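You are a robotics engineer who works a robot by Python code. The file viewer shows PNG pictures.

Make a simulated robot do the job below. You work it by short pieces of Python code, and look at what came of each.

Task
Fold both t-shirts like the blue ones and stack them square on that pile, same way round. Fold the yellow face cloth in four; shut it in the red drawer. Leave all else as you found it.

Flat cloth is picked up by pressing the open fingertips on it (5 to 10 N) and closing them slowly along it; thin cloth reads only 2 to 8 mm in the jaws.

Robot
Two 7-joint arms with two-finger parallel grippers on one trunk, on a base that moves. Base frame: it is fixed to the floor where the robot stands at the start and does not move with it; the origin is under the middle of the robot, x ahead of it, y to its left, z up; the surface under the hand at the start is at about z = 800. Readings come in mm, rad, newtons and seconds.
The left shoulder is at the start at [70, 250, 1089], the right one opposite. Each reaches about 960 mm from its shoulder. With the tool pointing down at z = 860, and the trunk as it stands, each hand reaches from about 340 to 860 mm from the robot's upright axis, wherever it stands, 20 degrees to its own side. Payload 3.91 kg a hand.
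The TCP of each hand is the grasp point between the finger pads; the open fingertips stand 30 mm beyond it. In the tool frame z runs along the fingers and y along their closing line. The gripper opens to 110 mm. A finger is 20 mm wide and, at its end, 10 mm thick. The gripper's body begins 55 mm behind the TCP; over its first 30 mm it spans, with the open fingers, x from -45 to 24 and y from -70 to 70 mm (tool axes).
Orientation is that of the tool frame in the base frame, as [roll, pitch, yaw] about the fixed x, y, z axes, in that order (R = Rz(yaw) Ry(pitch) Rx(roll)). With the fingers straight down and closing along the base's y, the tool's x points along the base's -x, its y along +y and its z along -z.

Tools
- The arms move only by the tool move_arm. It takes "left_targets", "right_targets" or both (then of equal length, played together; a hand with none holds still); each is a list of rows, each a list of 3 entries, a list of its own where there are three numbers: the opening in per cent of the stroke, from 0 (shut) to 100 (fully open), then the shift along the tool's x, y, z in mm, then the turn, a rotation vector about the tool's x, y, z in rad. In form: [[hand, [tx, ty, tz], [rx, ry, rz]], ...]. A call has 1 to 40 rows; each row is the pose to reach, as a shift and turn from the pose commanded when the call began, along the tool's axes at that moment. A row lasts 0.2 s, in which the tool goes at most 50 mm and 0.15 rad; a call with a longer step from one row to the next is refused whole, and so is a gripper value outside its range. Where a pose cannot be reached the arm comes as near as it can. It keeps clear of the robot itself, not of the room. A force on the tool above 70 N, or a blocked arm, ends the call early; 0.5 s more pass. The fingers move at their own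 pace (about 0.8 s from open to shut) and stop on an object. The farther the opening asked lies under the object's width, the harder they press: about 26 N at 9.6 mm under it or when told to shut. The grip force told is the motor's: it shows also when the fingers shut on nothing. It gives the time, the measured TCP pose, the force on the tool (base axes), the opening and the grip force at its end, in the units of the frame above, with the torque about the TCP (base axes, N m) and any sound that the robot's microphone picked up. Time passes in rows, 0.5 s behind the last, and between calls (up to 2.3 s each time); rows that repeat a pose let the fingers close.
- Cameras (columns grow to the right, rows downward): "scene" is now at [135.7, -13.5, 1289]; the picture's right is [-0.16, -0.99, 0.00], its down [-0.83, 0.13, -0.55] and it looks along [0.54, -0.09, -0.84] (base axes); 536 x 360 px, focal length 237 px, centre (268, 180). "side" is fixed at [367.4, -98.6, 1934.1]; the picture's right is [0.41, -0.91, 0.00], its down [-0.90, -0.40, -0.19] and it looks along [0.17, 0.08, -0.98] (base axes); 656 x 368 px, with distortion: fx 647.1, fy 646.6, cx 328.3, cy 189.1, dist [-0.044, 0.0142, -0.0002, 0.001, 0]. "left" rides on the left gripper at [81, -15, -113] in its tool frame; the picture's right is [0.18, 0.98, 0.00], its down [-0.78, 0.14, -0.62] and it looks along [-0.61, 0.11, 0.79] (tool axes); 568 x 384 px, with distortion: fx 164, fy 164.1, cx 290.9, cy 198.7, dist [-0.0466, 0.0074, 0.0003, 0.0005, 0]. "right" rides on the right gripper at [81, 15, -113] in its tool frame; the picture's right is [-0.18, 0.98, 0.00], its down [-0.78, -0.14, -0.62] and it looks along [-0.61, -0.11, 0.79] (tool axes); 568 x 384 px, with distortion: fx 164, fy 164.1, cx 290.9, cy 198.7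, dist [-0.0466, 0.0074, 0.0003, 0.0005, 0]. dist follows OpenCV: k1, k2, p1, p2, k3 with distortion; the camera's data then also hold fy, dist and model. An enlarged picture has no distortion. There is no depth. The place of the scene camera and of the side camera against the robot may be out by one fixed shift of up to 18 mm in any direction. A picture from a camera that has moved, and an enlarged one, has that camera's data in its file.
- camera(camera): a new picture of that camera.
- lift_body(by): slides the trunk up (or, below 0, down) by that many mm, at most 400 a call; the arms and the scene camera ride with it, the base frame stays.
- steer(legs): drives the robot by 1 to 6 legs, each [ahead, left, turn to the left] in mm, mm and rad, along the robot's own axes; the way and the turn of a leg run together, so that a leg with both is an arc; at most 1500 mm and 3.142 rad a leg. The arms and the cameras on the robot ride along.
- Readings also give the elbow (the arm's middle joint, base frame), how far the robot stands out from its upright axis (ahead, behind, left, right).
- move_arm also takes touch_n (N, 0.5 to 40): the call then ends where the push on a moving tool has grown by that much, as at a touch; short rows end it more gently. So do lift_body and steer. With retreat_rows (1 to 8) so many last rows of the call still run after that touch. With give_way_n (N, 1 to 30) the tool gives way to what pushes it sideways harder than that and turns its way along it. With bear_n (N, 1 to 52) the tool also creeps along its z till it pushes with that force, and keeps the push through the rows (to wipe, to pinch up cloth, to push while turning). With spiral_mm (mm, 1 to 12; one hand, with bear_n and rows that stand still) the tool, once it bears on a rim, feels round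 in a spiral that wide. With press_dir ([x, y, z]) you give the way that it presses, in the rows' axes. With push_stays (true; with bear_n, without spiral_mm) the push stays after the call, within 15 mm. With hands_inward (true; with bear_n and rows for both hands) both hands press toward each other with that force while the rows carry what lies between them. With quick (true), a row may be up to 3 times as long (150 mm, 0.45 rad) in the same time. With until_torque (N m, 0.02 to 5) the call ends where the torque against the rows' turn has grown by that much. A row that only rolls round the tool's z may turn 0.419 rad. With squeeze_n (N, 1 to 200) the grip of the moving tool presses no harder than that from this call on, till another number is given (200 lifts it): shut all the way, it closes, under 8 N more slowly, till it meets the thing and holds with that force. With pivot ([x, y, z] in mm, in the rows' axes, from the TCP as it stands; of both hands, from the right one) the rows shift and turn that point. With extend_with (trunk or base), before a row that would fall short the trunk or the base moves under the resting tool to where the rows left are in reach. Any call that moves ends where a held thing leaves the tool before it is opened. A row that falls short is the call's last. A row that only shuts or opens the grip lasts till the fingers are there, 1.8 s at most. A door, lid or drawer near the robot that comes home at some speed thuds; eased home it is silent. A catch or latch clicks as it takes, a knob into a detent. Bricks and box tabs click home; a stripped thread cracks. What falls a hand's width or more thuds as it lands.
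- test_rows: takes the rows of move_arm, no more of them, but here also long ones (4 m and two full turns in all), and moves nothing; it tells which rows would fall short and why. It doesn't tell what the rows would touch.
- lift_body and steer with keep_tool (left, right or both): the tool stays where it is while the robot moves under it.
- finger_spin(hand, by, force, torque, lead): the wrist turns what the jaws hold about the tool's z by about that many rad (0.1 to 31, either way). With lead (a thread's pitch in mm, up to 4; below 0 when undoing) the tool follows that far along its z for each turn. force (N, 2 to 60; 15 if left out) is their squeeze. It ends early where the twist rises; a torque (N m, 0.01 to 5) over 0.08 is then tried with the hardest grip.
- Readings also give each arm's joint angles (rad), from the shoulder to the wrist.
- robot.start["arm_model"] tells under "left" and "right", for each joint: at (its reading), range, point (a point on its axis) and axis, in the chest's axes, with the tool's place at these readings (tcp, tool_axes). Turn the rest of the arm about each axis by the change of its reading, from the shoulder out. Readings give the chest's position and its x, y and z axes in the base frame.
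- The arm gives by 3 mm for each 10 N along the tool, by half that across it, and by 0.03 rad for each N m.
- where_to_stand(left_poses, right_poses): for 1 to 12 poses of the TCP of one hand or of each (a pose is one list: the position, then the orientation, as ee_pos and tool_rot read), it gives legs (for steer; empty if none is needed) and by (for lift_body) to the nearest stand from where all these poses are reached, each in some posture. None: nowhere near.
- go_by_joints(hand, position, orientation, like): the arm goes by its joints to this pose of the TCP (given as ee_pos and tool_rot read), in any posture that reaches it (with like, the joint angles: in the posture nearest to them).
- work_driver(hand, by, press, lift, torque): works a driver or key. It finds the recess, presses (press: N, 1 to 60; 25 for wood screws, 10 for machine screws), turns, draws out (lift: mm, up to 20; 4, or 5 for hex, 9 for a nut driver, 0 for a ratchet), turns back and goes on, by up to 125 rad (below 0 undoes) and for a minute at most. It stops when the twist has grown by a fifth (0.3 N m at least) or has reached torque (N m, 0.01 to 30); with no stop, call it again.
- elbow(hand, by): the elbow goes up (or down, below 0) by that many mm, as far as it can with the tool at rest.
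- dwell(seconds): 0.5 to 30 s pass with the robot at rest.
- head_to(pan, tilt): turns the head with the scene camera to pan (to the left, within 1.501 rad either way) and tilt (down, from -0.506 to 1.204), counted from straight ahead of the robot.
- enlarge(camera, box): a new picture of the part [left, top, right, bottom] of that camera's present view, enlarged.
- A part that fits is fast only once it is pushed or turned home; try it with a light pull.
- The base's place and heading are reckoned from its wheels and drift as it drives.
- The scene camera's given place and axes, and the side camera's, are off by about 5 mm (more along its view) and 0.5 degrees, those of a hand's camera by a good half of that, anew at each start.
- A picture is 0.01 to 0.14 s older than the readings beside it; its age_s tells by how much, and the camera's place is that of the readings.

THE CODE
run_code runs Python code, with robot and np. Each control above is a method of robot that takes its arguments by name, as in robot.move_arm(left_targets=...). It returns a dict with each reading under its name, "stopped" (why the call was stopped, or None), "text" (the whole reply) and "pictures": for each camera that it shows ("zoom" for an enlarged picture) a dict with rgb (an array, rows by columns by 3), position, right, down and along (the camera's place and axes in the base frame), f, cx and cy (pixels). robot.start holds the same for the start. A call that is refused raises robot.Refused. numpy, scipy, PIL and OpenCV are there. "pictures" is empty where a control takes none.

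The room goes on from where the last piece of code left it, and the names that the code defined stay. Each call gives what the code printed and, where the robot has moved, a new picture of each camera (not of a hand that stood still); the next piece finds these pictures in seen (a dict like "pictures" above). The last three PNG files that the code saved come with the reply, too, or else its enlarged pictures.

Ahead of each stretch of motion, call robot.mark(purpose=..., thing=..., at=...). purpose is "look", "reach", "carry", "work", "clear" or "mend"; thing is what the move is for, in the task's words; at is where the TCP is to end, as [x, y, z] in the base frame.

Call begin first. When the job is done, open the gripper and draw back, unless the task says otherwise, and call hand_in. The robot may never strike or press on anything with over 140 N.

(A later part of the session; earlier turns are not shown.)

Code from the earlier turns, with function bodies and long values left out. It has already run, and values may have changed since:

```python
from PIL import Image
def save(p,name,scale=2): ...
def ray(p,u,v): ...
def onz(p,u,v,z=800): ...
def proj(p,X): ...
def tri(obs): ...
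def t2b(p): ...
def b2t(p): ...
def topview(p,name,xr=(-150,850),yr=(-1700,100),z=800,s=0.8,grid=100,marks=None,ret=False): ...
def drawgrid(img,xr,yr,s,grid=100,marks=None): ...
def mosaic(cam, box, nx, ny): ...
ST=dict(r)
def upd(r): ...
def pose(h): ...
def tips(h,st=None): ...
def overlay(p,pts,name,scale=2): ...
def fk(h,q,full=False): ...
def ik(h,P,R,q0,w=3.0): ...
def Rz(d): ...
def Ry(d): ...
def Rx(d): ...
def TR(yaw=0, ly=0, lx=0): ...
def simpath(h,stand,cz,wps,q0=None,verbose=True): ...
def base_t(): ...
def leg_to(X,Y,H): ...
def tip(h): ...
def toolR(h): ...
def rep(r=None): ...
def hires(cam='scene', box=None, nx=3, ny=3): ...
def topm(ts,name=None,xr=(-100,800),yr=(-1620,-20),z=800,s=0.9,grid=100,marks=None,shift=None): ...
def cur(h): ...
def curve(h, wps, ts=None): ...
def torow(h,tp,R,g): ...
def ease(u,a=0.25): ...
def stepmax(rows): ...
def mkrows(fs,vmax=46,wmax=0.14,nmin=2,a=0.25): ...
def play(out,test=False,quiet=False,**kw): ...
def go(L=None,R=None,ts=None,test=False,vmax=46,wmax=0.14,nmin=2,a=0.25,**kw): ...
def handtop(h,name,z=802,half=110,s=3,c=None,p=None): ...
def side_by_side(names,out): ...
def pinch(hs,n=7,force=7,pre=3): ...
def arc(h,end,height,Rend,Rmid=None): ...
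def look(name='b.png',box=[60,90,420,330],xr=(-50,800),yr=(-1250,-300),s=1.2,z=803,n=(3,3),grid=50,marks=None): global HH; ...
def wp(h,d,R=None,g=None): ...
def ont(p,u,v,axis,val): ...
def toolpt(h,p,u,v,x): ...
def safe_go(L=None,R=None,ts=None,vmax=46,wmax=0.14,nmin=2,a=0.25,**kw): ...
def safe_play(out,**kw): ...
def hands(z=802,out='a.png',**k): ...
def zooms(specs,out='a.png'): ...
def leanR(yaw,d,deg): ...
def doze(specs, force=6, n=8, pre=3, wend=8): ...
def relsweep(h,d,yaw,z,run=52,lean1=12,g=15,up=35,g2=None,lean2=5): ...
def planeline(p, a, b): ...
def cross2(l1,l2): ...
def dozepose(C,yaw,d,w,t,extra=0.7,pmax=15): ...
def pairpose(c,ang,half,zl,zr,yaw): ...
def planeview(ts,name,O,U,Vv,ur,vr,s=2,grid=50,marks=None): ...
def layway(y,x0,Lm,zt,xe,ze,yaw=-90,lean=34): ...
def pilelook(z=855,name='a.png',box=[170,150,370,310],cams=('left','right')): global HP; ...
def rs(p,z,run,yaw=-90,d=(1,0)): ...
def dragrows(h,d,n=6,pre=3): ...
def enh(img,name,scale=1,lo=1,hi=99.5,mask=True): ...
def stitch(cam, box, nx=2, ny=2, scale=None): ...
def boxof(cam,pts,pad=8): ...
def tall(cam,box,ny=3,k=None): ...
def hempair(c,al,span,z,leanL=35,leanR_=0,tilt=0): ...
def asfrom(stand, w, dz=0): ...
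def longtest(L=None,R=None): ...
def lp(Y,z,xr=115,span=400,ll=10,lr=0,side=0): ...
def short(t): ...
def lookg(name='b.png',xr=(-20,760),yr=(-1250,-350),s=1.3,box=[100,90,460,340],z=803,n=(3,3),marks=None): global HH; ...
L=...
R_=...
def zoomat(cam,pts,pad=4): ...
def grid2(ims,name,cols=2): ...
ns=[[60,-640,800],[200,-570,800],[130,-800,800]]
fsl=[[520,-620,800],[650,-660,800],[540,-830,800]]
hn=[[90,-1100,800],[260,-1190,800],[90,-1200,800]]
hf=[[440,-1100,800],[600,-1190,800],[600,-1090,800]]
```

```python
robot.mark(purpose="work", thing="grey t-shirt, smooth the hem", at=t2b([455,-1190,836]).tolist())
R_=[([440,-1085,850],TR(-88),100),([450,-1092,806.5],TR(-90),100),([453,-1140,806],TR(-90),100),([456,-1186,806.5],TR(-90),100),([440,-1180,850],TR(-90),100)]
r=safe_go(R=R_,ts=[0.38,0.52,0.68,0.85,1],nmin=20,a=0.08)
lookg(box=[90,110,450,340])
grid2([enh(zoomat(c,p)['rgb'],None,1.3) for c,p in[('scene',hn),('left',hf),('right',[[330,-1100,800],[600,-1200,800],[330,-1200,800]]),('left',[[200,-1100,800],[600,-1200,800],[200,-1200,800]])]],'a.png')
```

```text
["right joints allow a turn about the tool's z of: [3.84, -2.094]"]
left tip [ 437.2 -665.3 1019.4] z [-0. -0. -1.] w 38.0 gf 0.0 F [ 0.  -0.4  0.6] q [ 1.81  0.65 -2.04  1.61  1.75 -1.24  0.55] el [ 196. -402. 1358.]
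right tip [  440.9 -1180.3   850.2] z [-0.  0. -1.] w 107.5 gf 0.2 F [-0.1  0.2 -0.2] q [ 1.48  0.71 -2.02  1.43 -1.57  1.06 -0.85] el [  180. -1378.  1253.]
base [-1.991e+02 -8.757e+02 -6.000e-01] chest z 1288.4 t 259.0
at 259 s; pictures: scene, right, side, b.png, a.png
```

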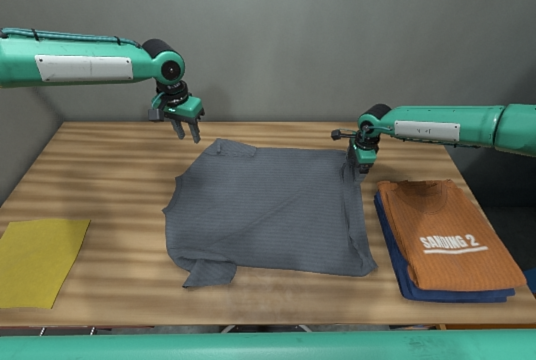

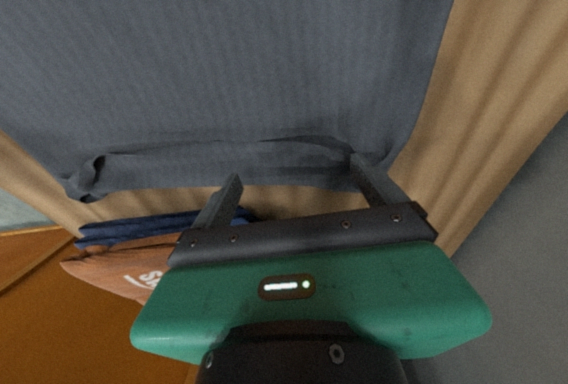

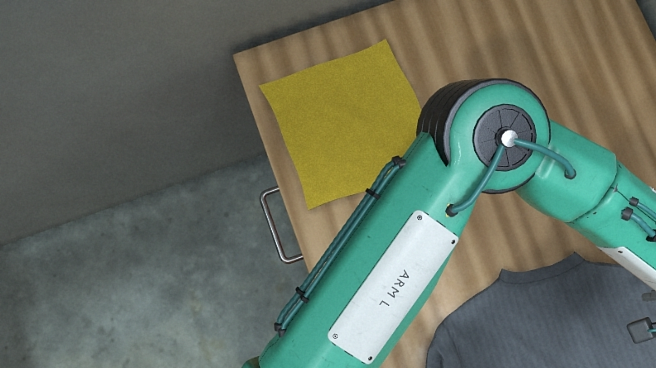

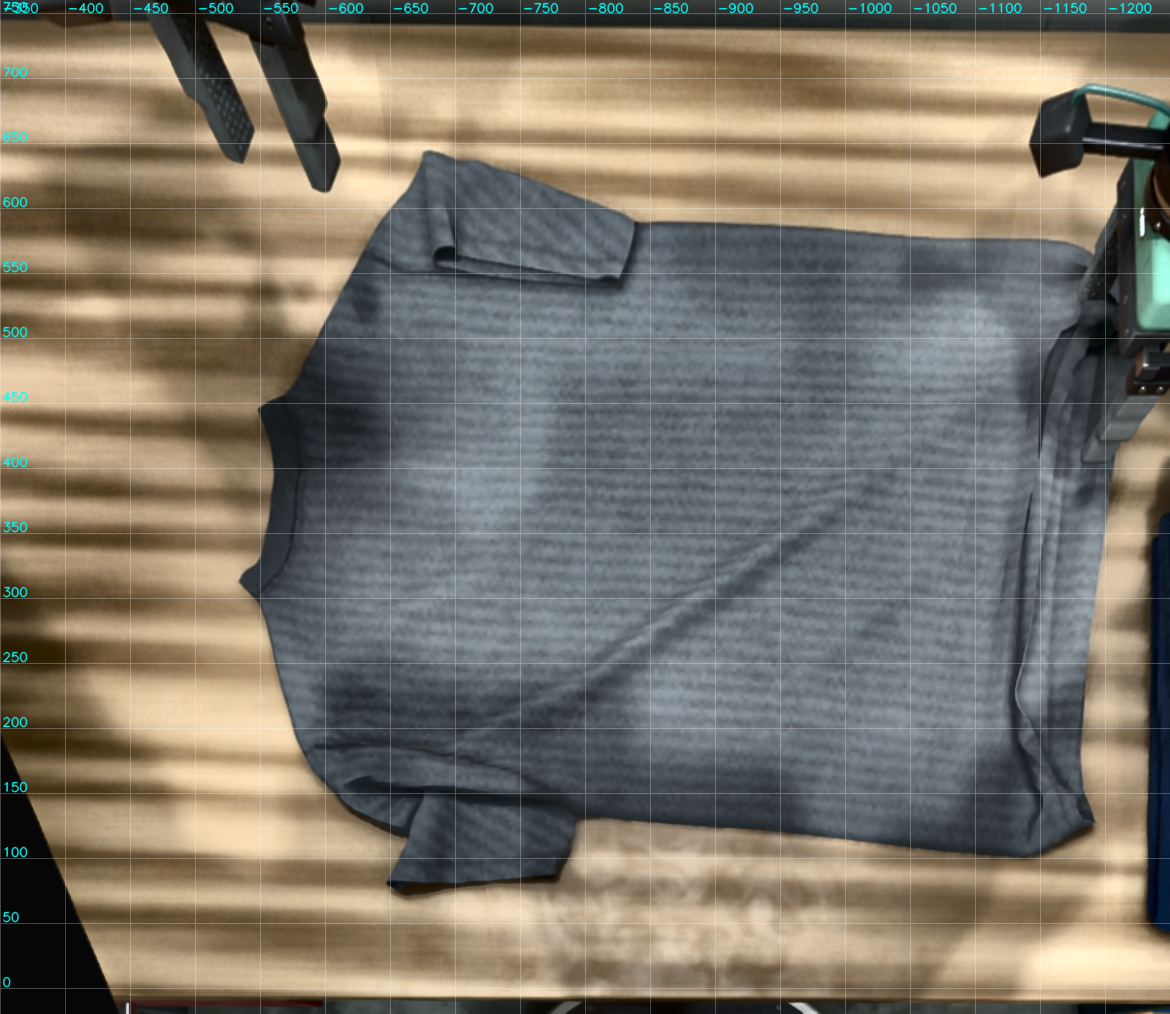

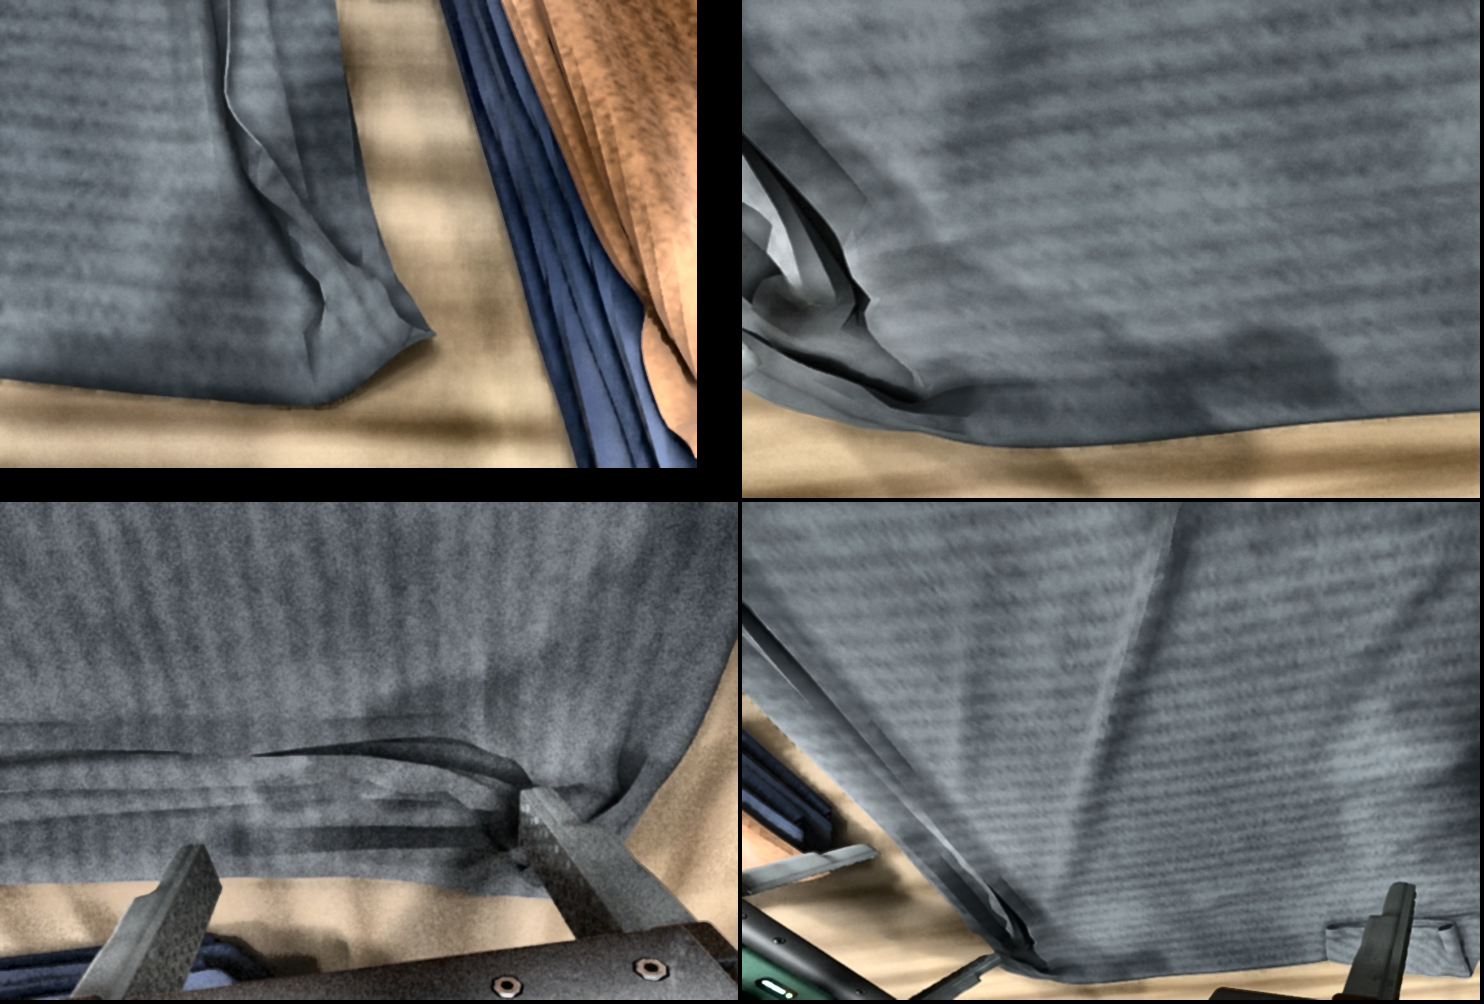

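```python
robot.mark(purpose="mend", thing="grey t-shirt, bunched far hem corner", at=t2b([560,-1200,890]).tolist())
r=safe_go(R=[([575,-1225,868],TR(-90),40)],nmin=6)
hf=[[460,-1130,800],[600,-1230,800],[600,-1130,800],[460,-1230,800]]
zr=zoomat('right',hf); zs=zoomat('scene',hf); zl=zoomat('left',hf)
enh(zr['rgb'],'a.png',2.3); grid2([enh(z_['rgb'],None,1.3) for z_ in(zs,zl)],'b.png')
```

```text
["right joints allow a turn about the tool's z of: [4.363, -1.571]"]
left tip [ 437.2 -664.9 1019.2] z [-0. -0. -1.] w 38.0 gf 0.2 F [-0.1 -0.3  0.4] q [ 1.81  0.65 -2.04  1.62  1.75 -1.24  0.55] el [ 196. -402. 1358.]
right tip [  574.7 -1224.5   867.7] z [ 0.  0. -1.] w 44.3 gf 0.1 F [-0.   0.1 -0.1] q [ 1.4   0.46 -1.88  0.74 -1.38  1.19 -1.32] el [  228. -1292.  1221.]
base [-1.991e+02 -8.757e+02 -6.000e-01] chest z 1288.2 t 260.6
at 261 s; pictures: scene, right, side, a.png, b.png
```

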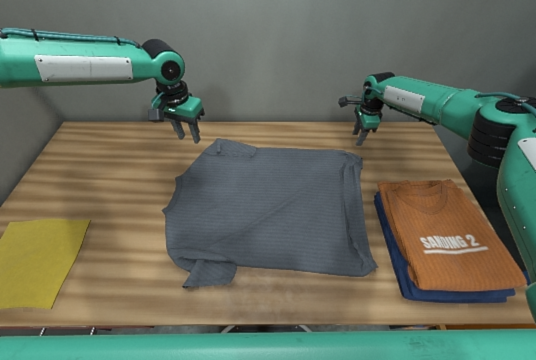

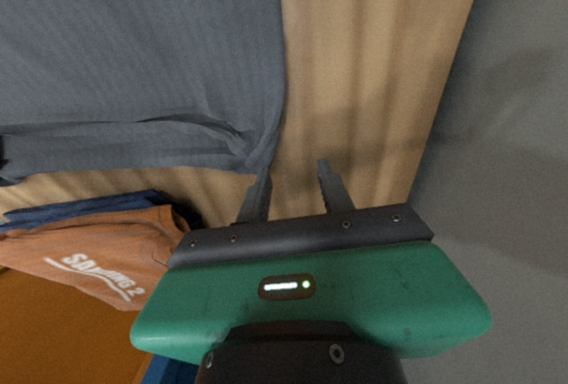

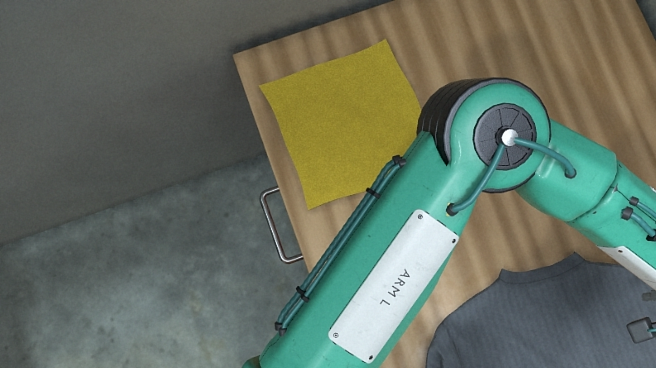

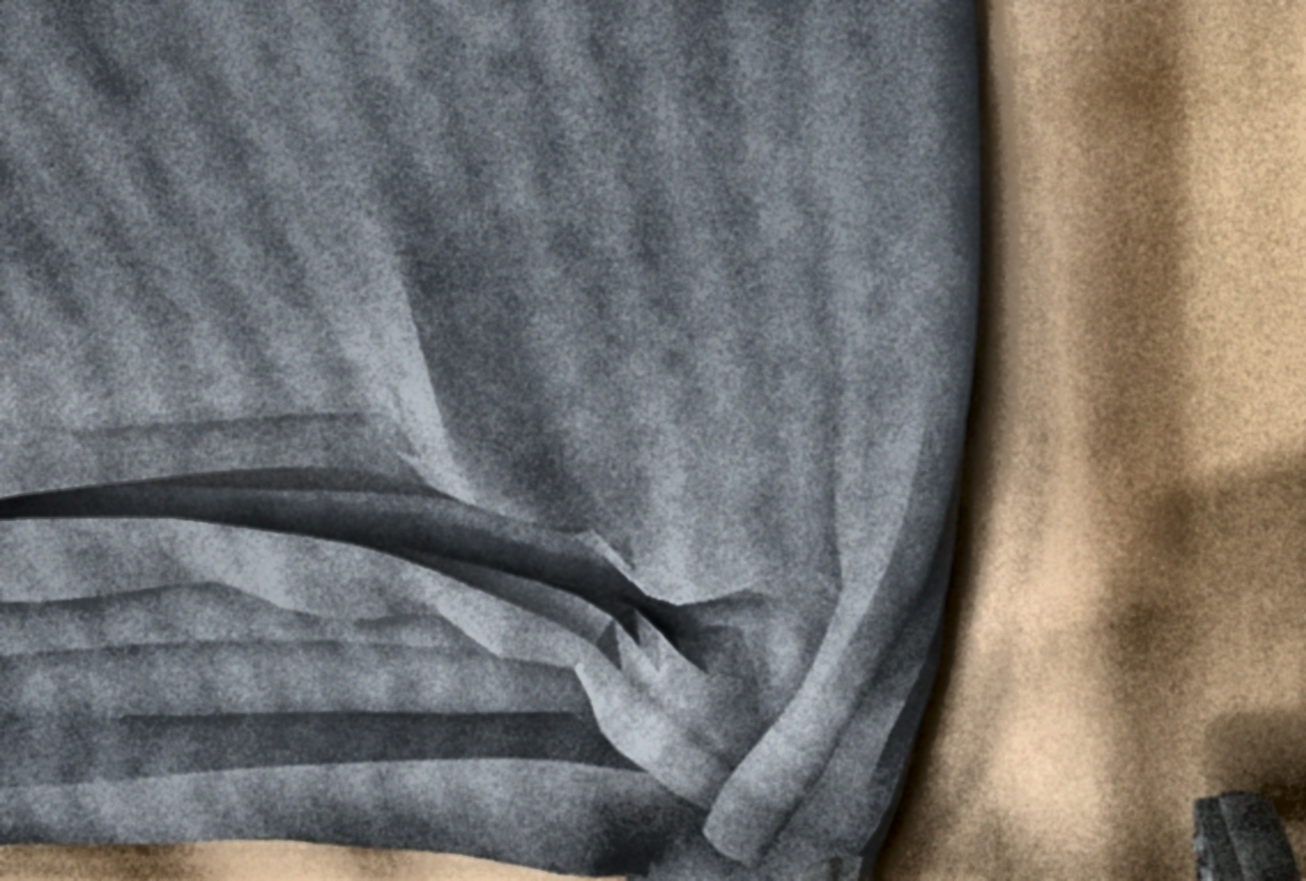

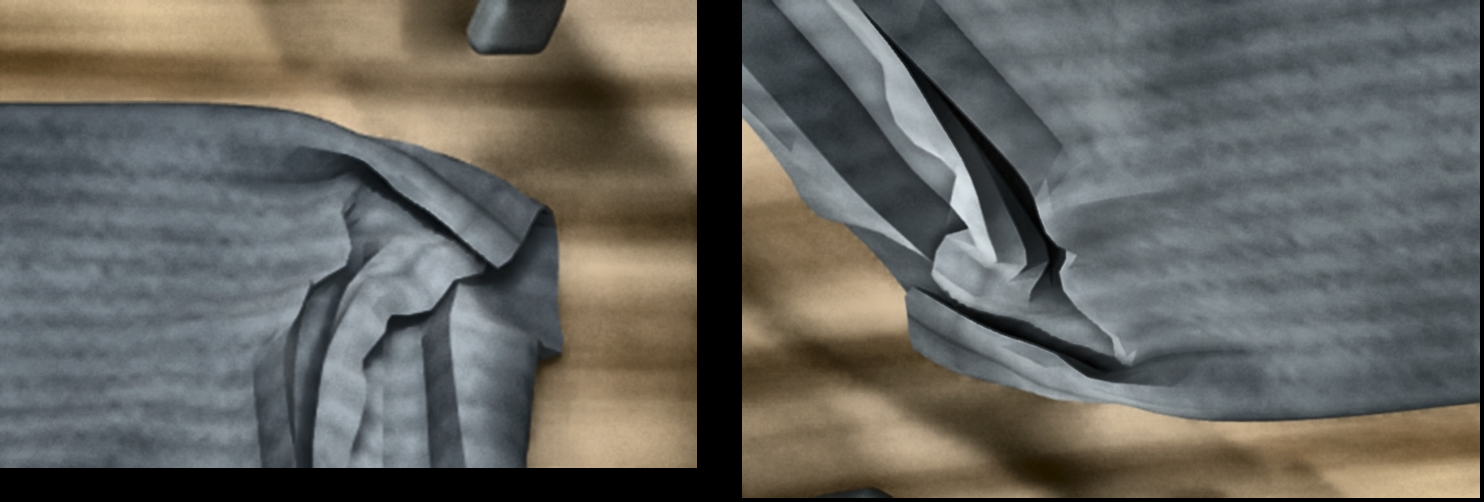

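```python
pr=robot.enlarge(camera='right',box=[0,60,330,230])['pictures']['zoom']
k=dict(xr=(90,620),yr=(-1240,-1060),z=808,s=2.2)
i1=drawgrid(enh(topm(pr,None,**k),None),k['xr'],k['yr'],k['s'],20)
HH=hires('scene',[320,140,390,290],1,3); i2=drawgrid(enh(topm(HH,None,**k),None),k['xr'],k['yr'],k['s'],20)
Image.fromarray(np.hstack([i1,i2])).save('a.png')
pl=robot.enlarge(camera='left',box=[240,60,420,210])['pictures']['zoom']; handtop('left','b.png',c=[470,-610],half=120,s=3,p=pl,z=803)
```

```text
at 261 s; pictures: a.png, b.png
```

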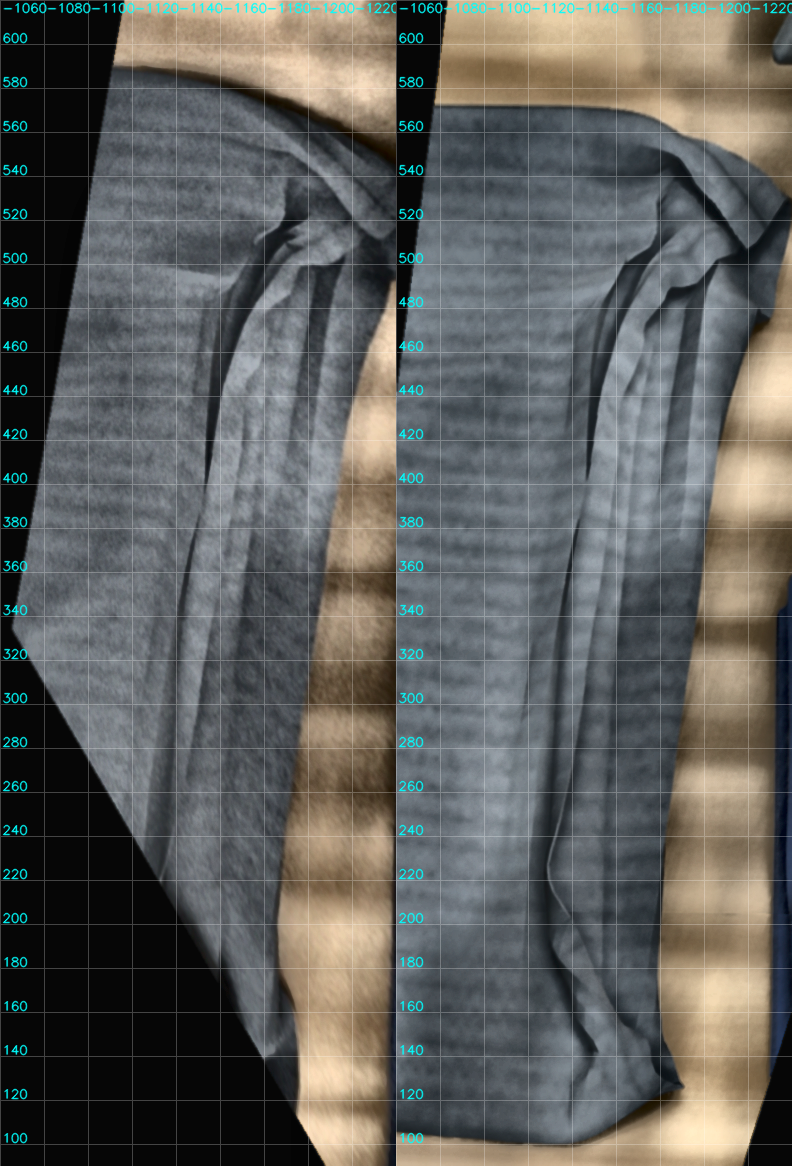

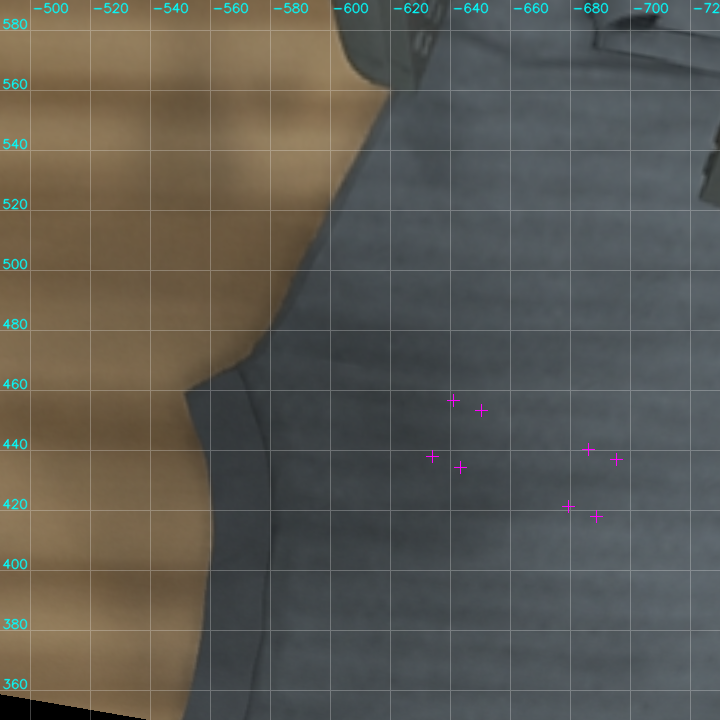

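```python
robot.mark(purpose="mend", thing="grey t-shirt, pull it straight and away from the pile", at=t2b([481,-604,835]).tolist())
safe_go(L=[([478,-610,870],TR(-26),26),([481,-604,808],TR(-26),25)],R=[([385,-1165,870],TR(-101),100),([360,-1158,816],TR(-101.5),100)],ts=[0.75,1],nmin=10,quiet=True)
r=pinch(['left'],n=5,force=6)
r=go(R=[wp('right',[0,0,-16])],nmin=8,a=0.01,touch_n=1.2)
zooms([('left',[200,90,390,220]),('right',[160,90,420,266])])
```

```text
["left joints allow a turn about the tool's z of: [3.142, -2.793]"]
left tip [ 481.3 -603.7  805.6] z [ 0. -0. -1.] w 2.7 gf 25.4 F [ 0.3 -1.3  6.8] q [ 1.44  0.56 -2.09  1.21  1.67 -0.98  0.2 ] el [ 218. -431. 1232.]
right tip [  360.4 -1158.    816.4] z [-0. -0. -1.] w 107.9 gf 0.1 F [-0.1  0.3  0.1] q [ 1.45  0.77 -2.08  1.66 -1.74  1.   -0.41] el [  162. -1398.  1243.]
base [-1.991e+02 -8.757e+02 -6.000e-01] chest z 1288.1 t 266.6
STOPPED stopped in row 8 (right hand): the force on the tool changed by as much as was asked; the commanded pose now lies on the row's line, as far along as the tool got
["right joints allow a turn about the tool's z of: [3.491, -2.618]", "stopped in row 8 (right hand): the force on the tool changed by as much as was asked; the commanded pose now lies on the row's line, as far along as the tool got"]
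left tip [ 480.9 -603.8  806.3] z [ 0. -0. -1.] w 2.5 gf 24.7 F [ 0.1 -0.4  1.6] q [ 1.44  0.56 -2.08  1.21  1.67 -0.98  0.2 ] el [ 218. -431. 1232.]
right tip [  360.3 -1157.4   805.1] z [-0.   -0.01 -1.  ] w 107.9 gf 0.1 F [0.  0.  0.7] q [ 1.43  0.76 -2.08  1.65 -1.75  0.98 -0.4 ] el [  163. -1395.  1237.]
base [-1.991e+02 -8.757e+02 -6.000e-01] chest z 1288.0 t 268.7
at 269 s; pictures: scene, right, left, side, a.png
```

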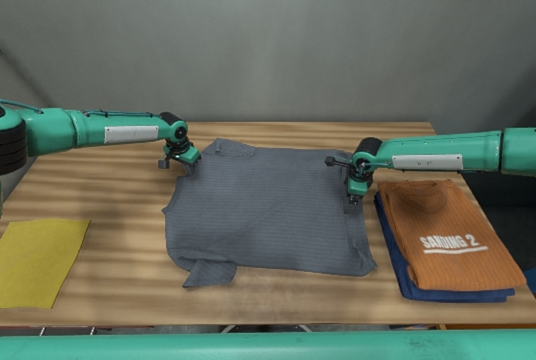

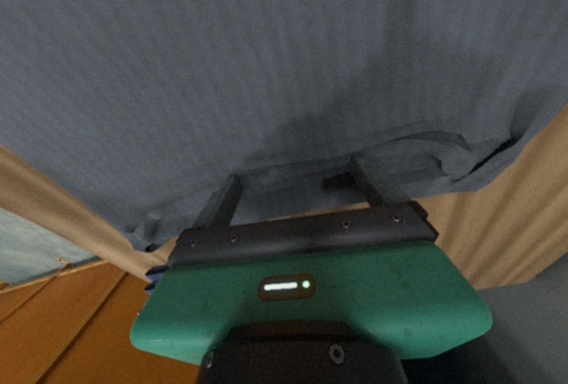

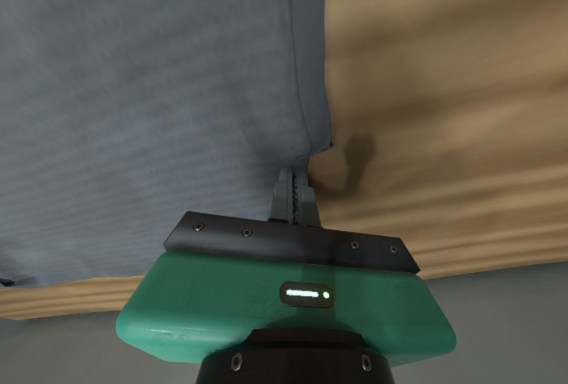

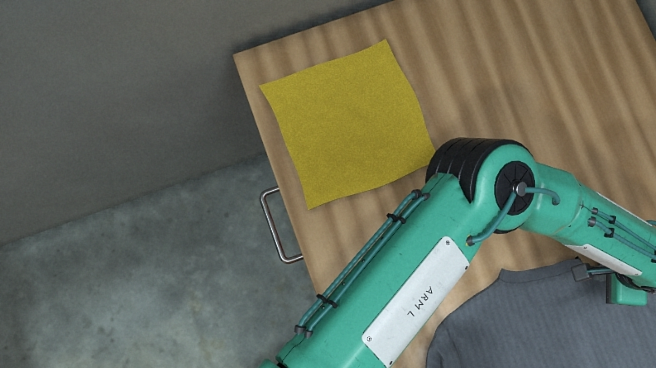

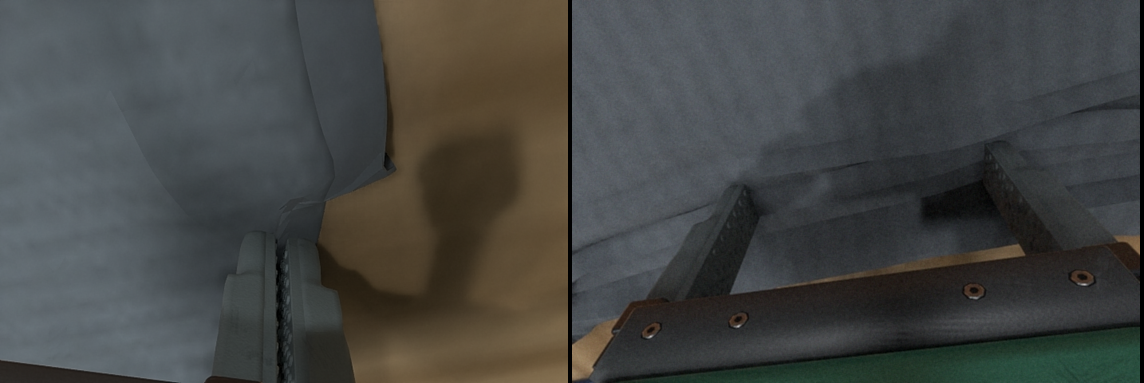

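```python
L=[wp('left',[0,8,7]),wp('left',[0,58,8]),wp('left',[0,85,8]),wp('left',[0,115,2])]
R_=[wp('right',[0,0,-0.7]),wp('right',[0,2,-0.7]),wp('right',[0,24,15]),wp('right',[-20,50,70],TR(-95),60)]
r=safe_go(L=L,R=R_,ts=[0.15,0.55,0.76,1],nmin=16,a=0.1)
lookg(box=[90,110,450,340])
enh(robot.enlarge(camera='right',box=[60,30,520,260])['pictures']['zoom']['rgb'],'a.png',2);
```

```text
["left joints allow a turn about the tool's z of: [2.967, -3.142]", "right joints allow a turn about the tool's z of: [3.491, -2.618]"]
left tip [ 481.1 -488.9  807.8] z [ 0. -0. -1.] w 2.5 gf 24.6 F [-0.1 -0.8  1.1] q [ 1.41  0.72 -2.04  1.14  1.71 -0.99 -0.04] el [ 183. -380. 1230.]
right tip [  340.1 -1107.2   875. ] z [-0.  0. -1.] w 65.7 gf 0.1 F [-0.   0.3 -0.1] q [ 1.53  0.76 -2.04  1.82 -1.74  1.1  -0.39] el [  169. -1392.  1268.]
base [-1.991e+02 -8.757e+02 -6.000e-01] chest z 1288.2 t 272.8
at 273 s; pictures: scene, right, left, side, b.png, a.png
```

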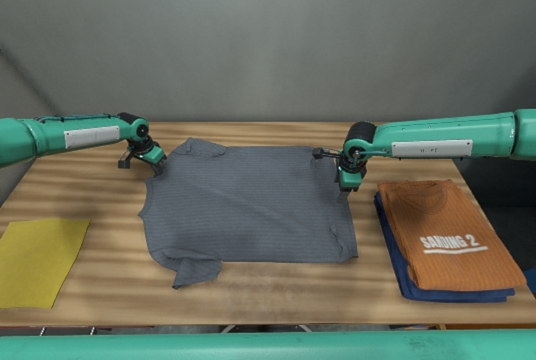

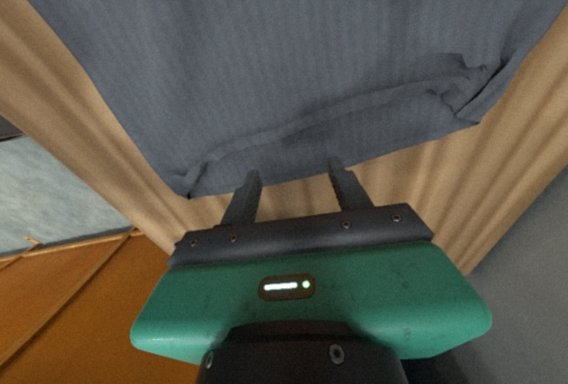

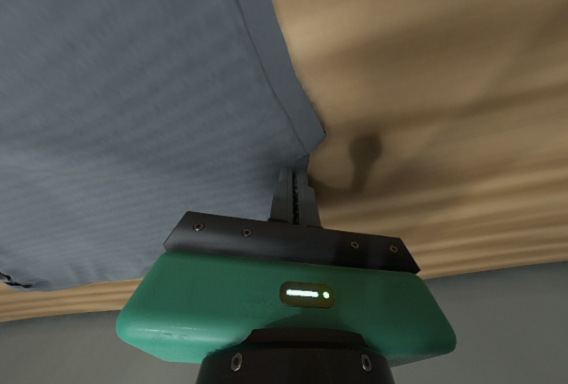

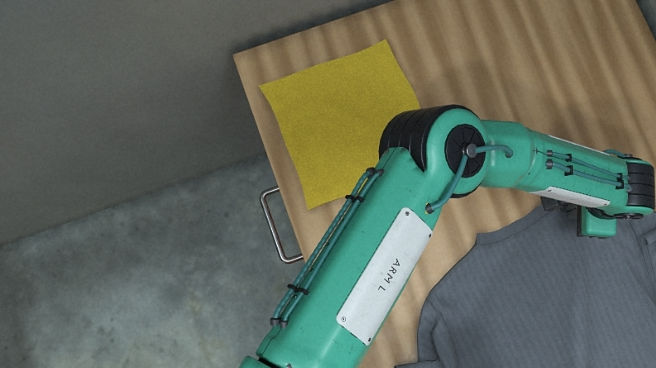

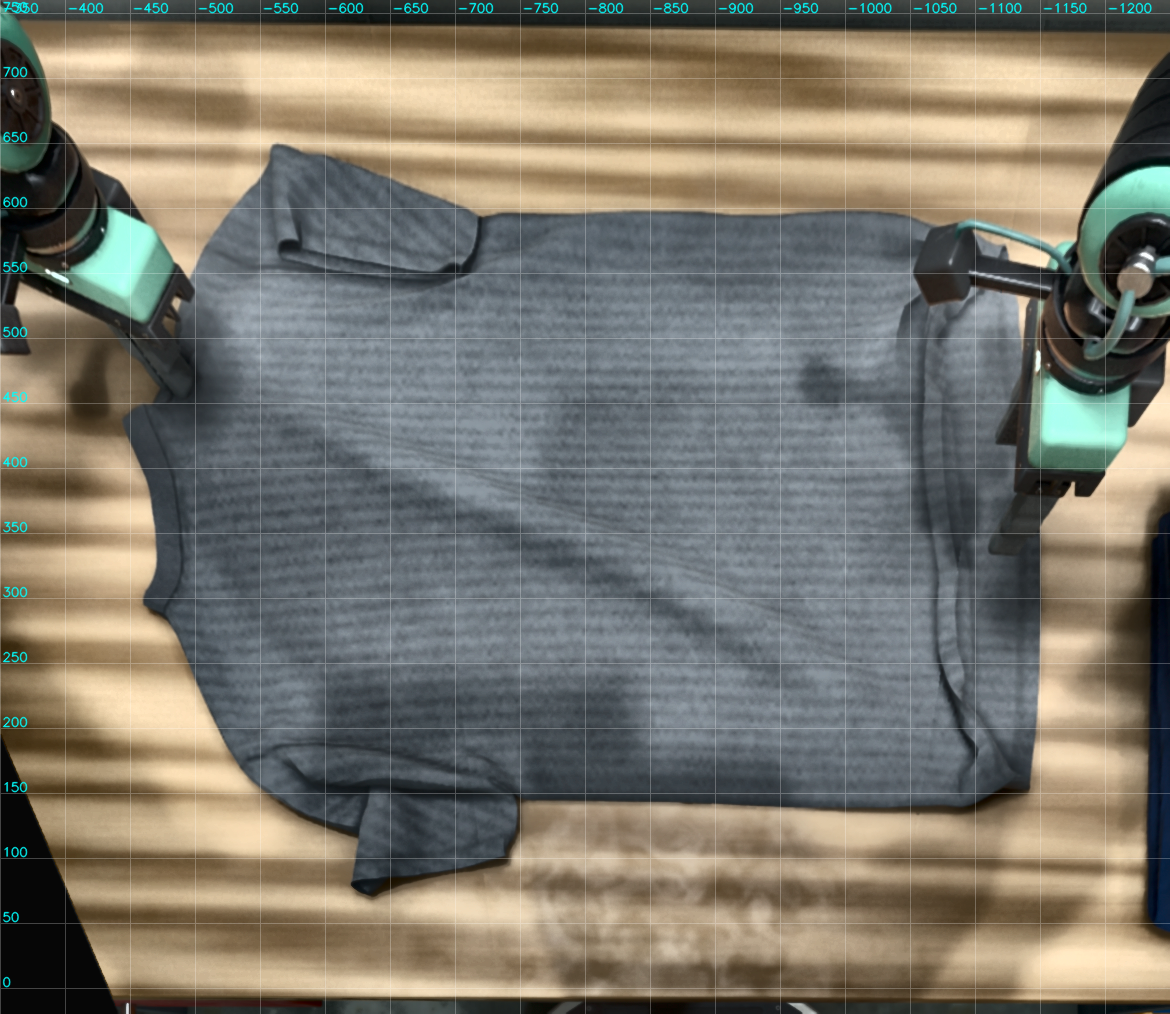

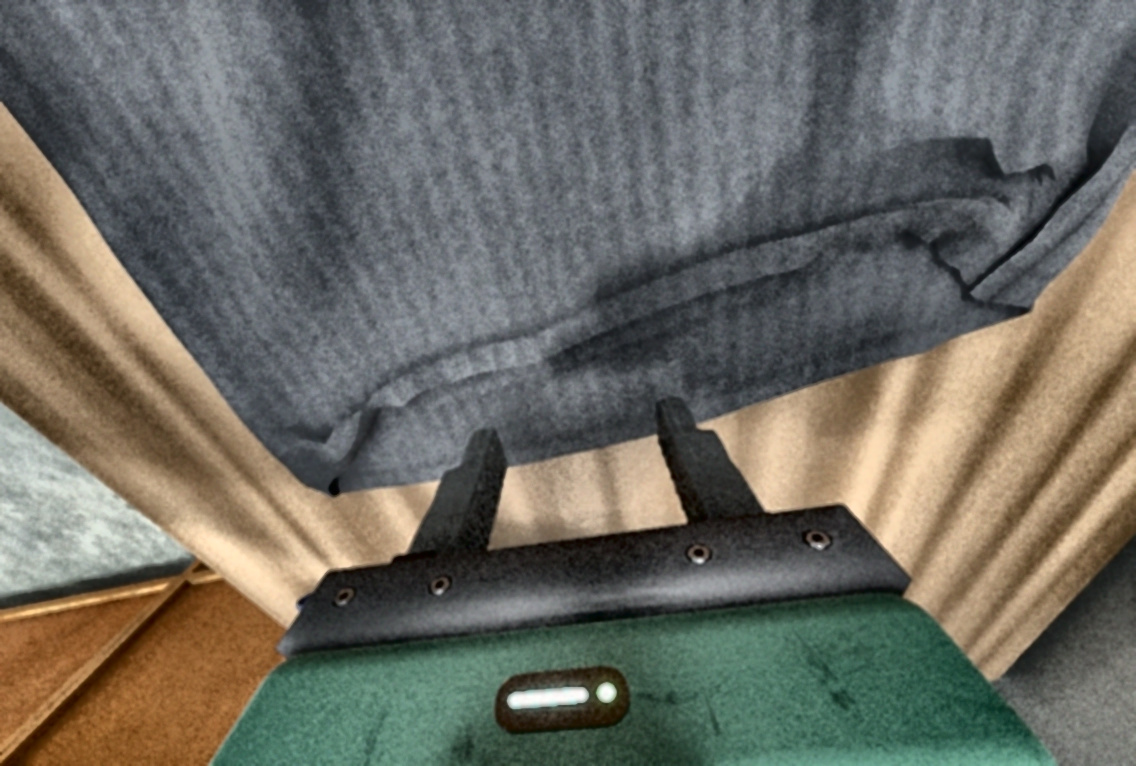

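```python
pr=robot.enlarge(camera='right',box=[170,70,440,220])['pictures']['zoom']
k=dict(xr=(150,580),yr=(-1200,-1000),z=808,s=2.6)
i1=drawgrid(enh(topm(pr,None,**k),None),k['xr'],k['yr'],k['s'],20)
HH=hires('scene',[310,140,380,280],1,3); i2=drawgrid(enh(topm(HH,None,**k),None),k['xr'],k['yr'],k['s'],20)
Image.fromarray(np.hstack([i1,i2])).save('a.png')
enh(robot.enlarge(camera='right',box=[240,90,360,190])['pictures']['zoom']['rgb'],'b.png',2);
```

```text
at 273 s; pictures: a.png, b.png
```

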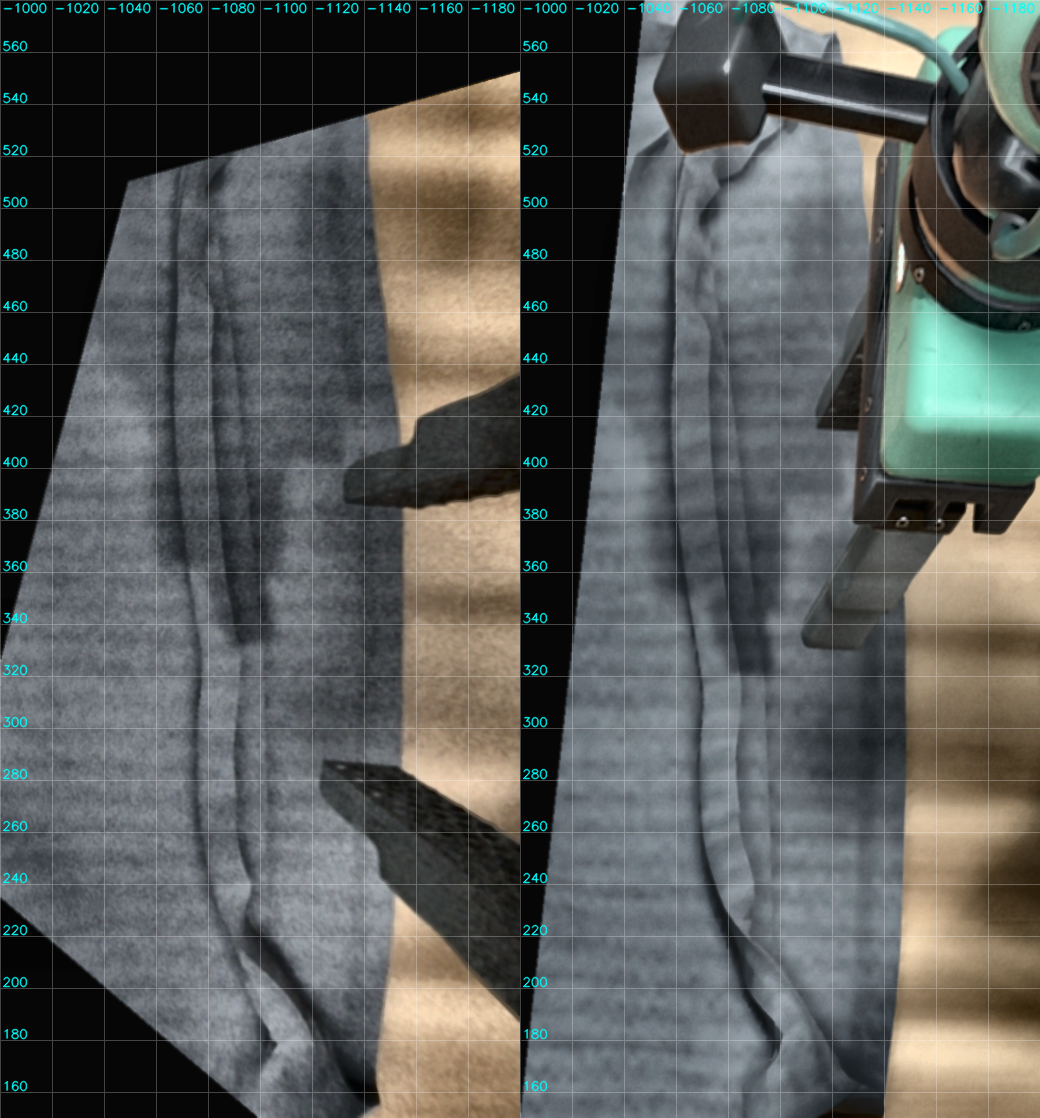

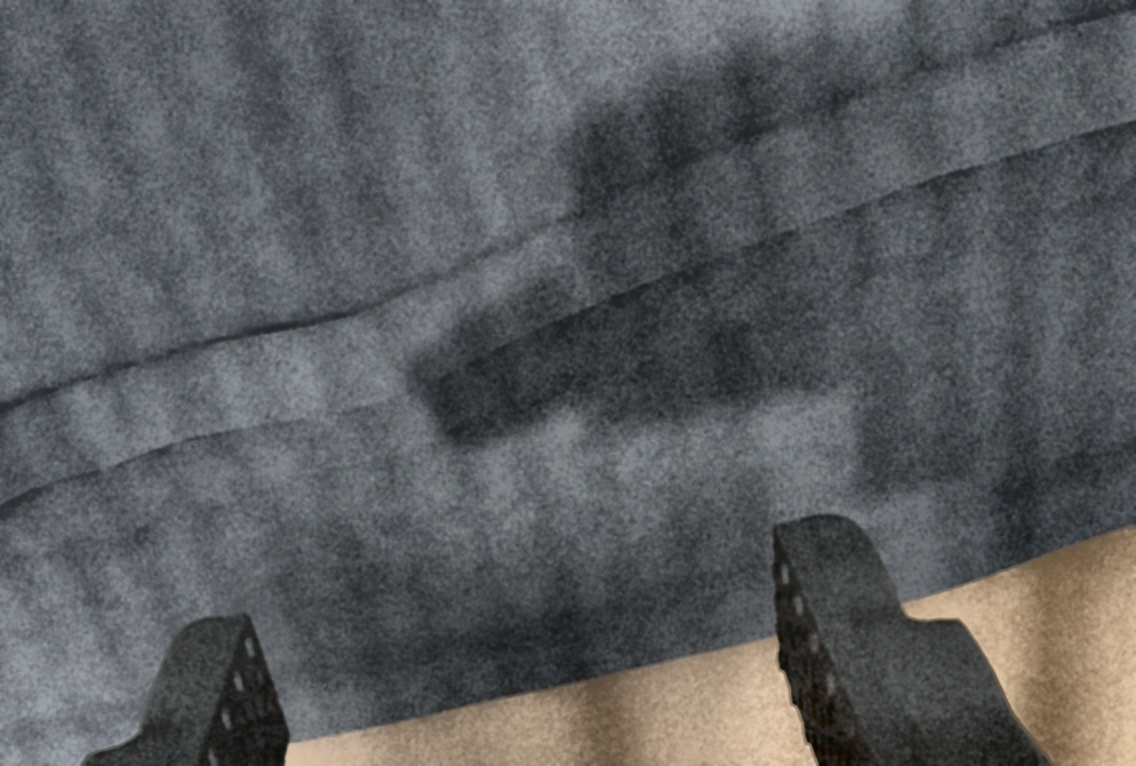

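```python
import inspect
lookg()
```

```text
at 273 s; pictures: b.png
```

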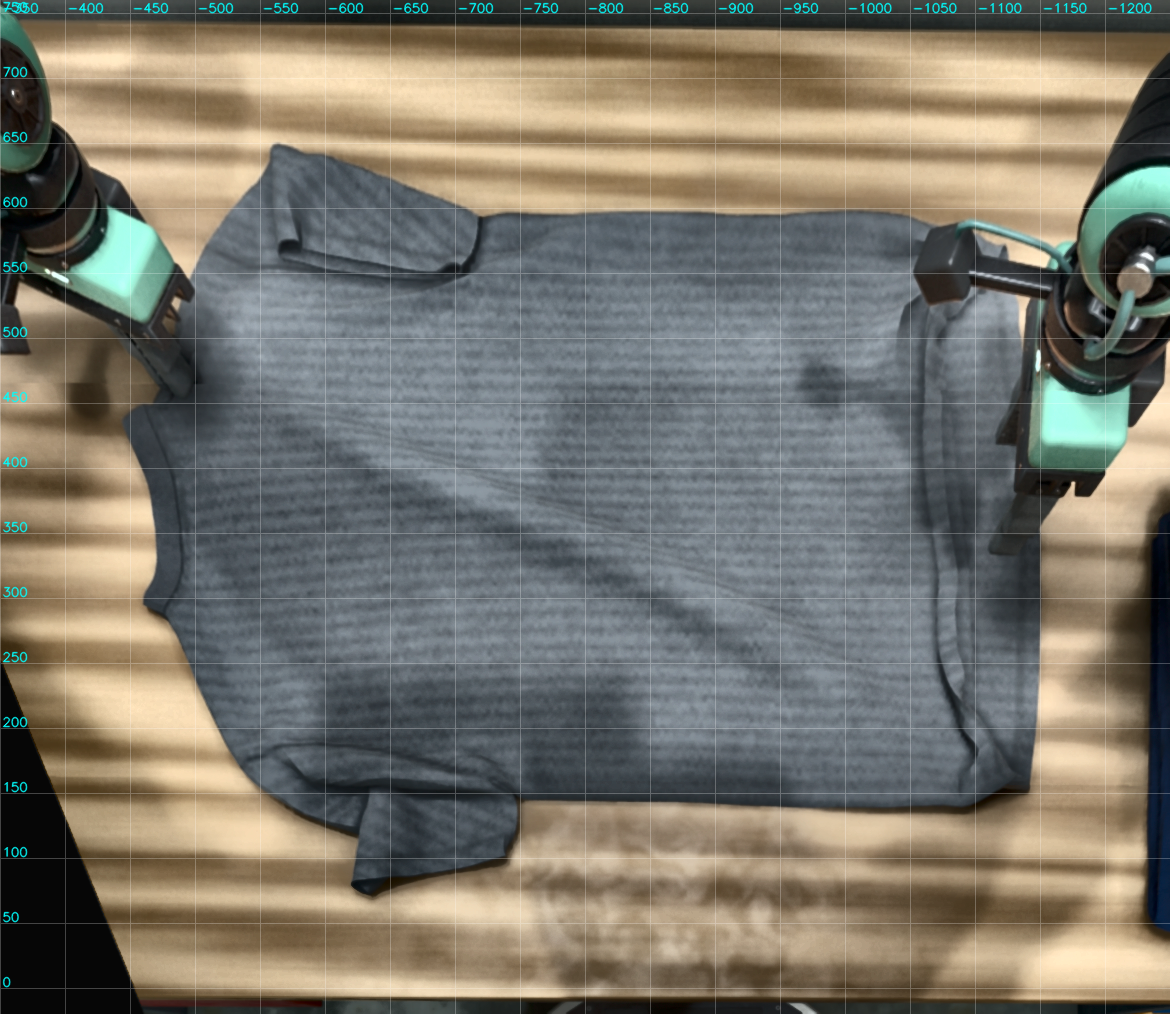

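```python
p=robot.enlarge(camera='right',box=[100,20,480,290])['pictures']['zoom']
save(p,'c.png',1.5)
xr=(120,620);yr=(-1200,-950)
ts=mosaic('right',[60,20,540,300],3,2)
img=topm(ts,None,xr=xr,yr=yr,z=805,s=2.4)
Image.fromarray(drawgrid(enh(img,None),xr,yr,2.4,50,[tip('right')])).save('a.png')
rep()
```

```text
left tip [ 481.1 -488.9  807.8] z [ 0. -0. -1.] w 2.5 gf 24.6 F [-0.1 -0.8  1.1] q [ 1.41  0.72 -2.04  1.14  1.71 -0.99 -0.04] el [ 183. -380. 1230.]
right tip [  340.1 -1107.2   875. ] z [-0.  0. -1.] w 65.7 gf 0.1 F [-0.   0.3 -0.1] q [ 1.53  0.76 -2.04  1.82 -1.74  1.1  -0.39] el [  169. -1392.  1268.]
base [-1.991e+02 -8.757e+02 -6.000e-01] chest z 1288.2 t 272.8
at 273 s; pictures: c.png, a.png
```

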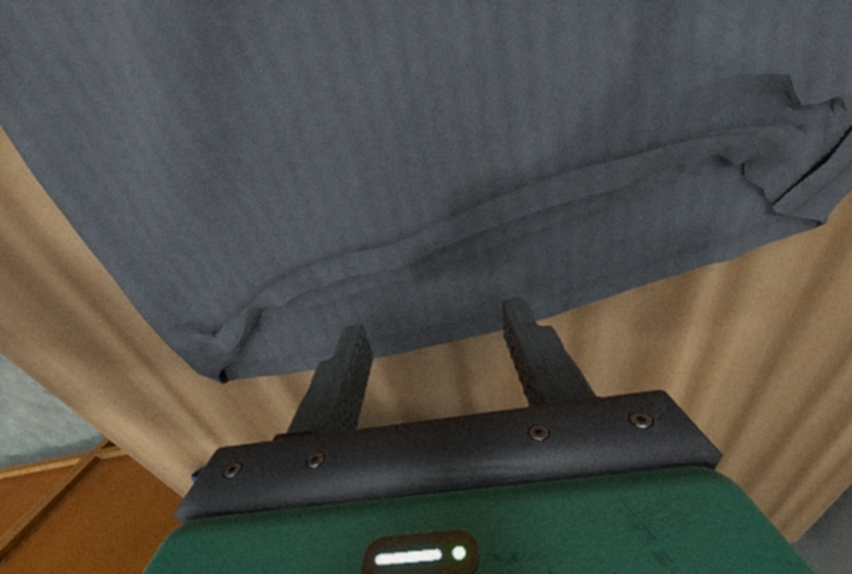

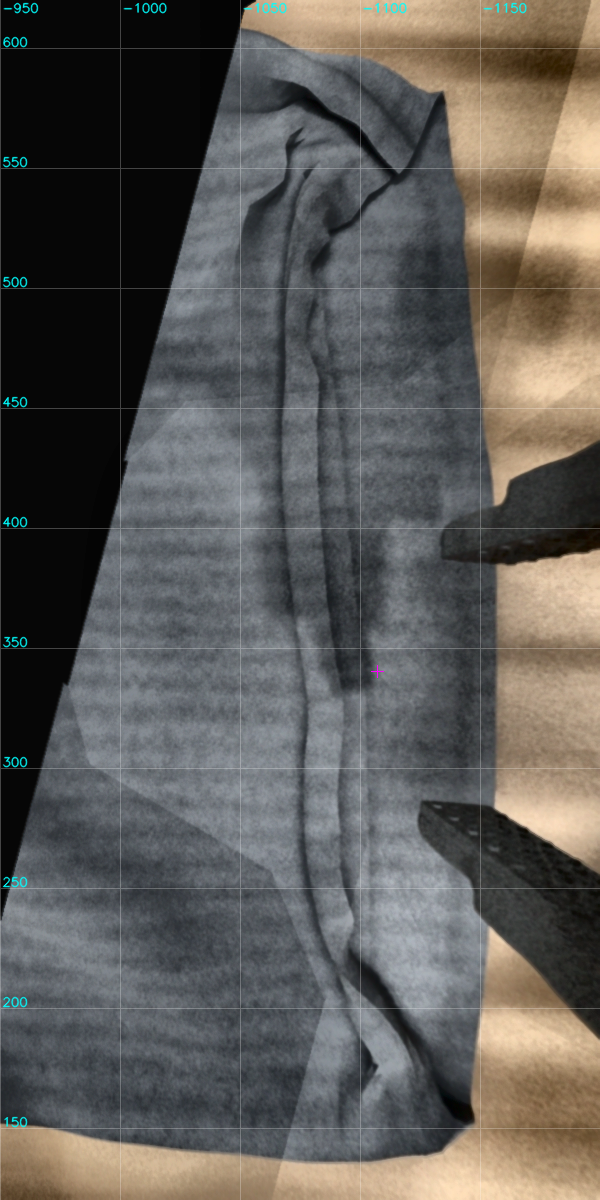

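```python
print(ST['t'], tip('right'))
robot.mark(purpose='reach',thing='grey t-shirt hem',at=t2b([368,-1087,840]).tolist())
safe_go(R=[([364,-1089,835],TR(-90),24),([368,-1087,812],TR(-90),22)],nmin=5,quiet=True)
pinch(['right'],n=5,force=3.5)
zooms([('right',[180,90,400,240]),('scene',boxof('scene',[[250,-1000,800],[500,-1180,800],[250,-1180,800],[500,-1000,800]]))])
```

```text
272.8 [  340.144037   -1107.15277999   875.00006527]
["right joints allow a turn about the tool's z of: [3.491, -2.443]"]
left tip [ 481.  -488.8  807.8] z [ 0. -0. -1.] w 2.5 gf 24.8 F [ 0.1 -1.1  0.5] q [ 1.42  0.71 -2.07  1.14  1.73 -0.98 -0.04] el [ 184. -382. 1233.]
right tip [  368.3 -1087.8   804.2] z [ 0. -0. -1.] w 0.0 gf 19.8 F [-0.4  0.2  3. ] q [ 1.42  0.62 -2.06  1.62 -1.76  1.   -0.49] el [  197. -1350.  1228.]
base [-1.991e+02 -8.757e+02 -6.000e-01] chest z 1289.1 t 278.2
at 278 s; pictures: scene, right, side, a.png
```

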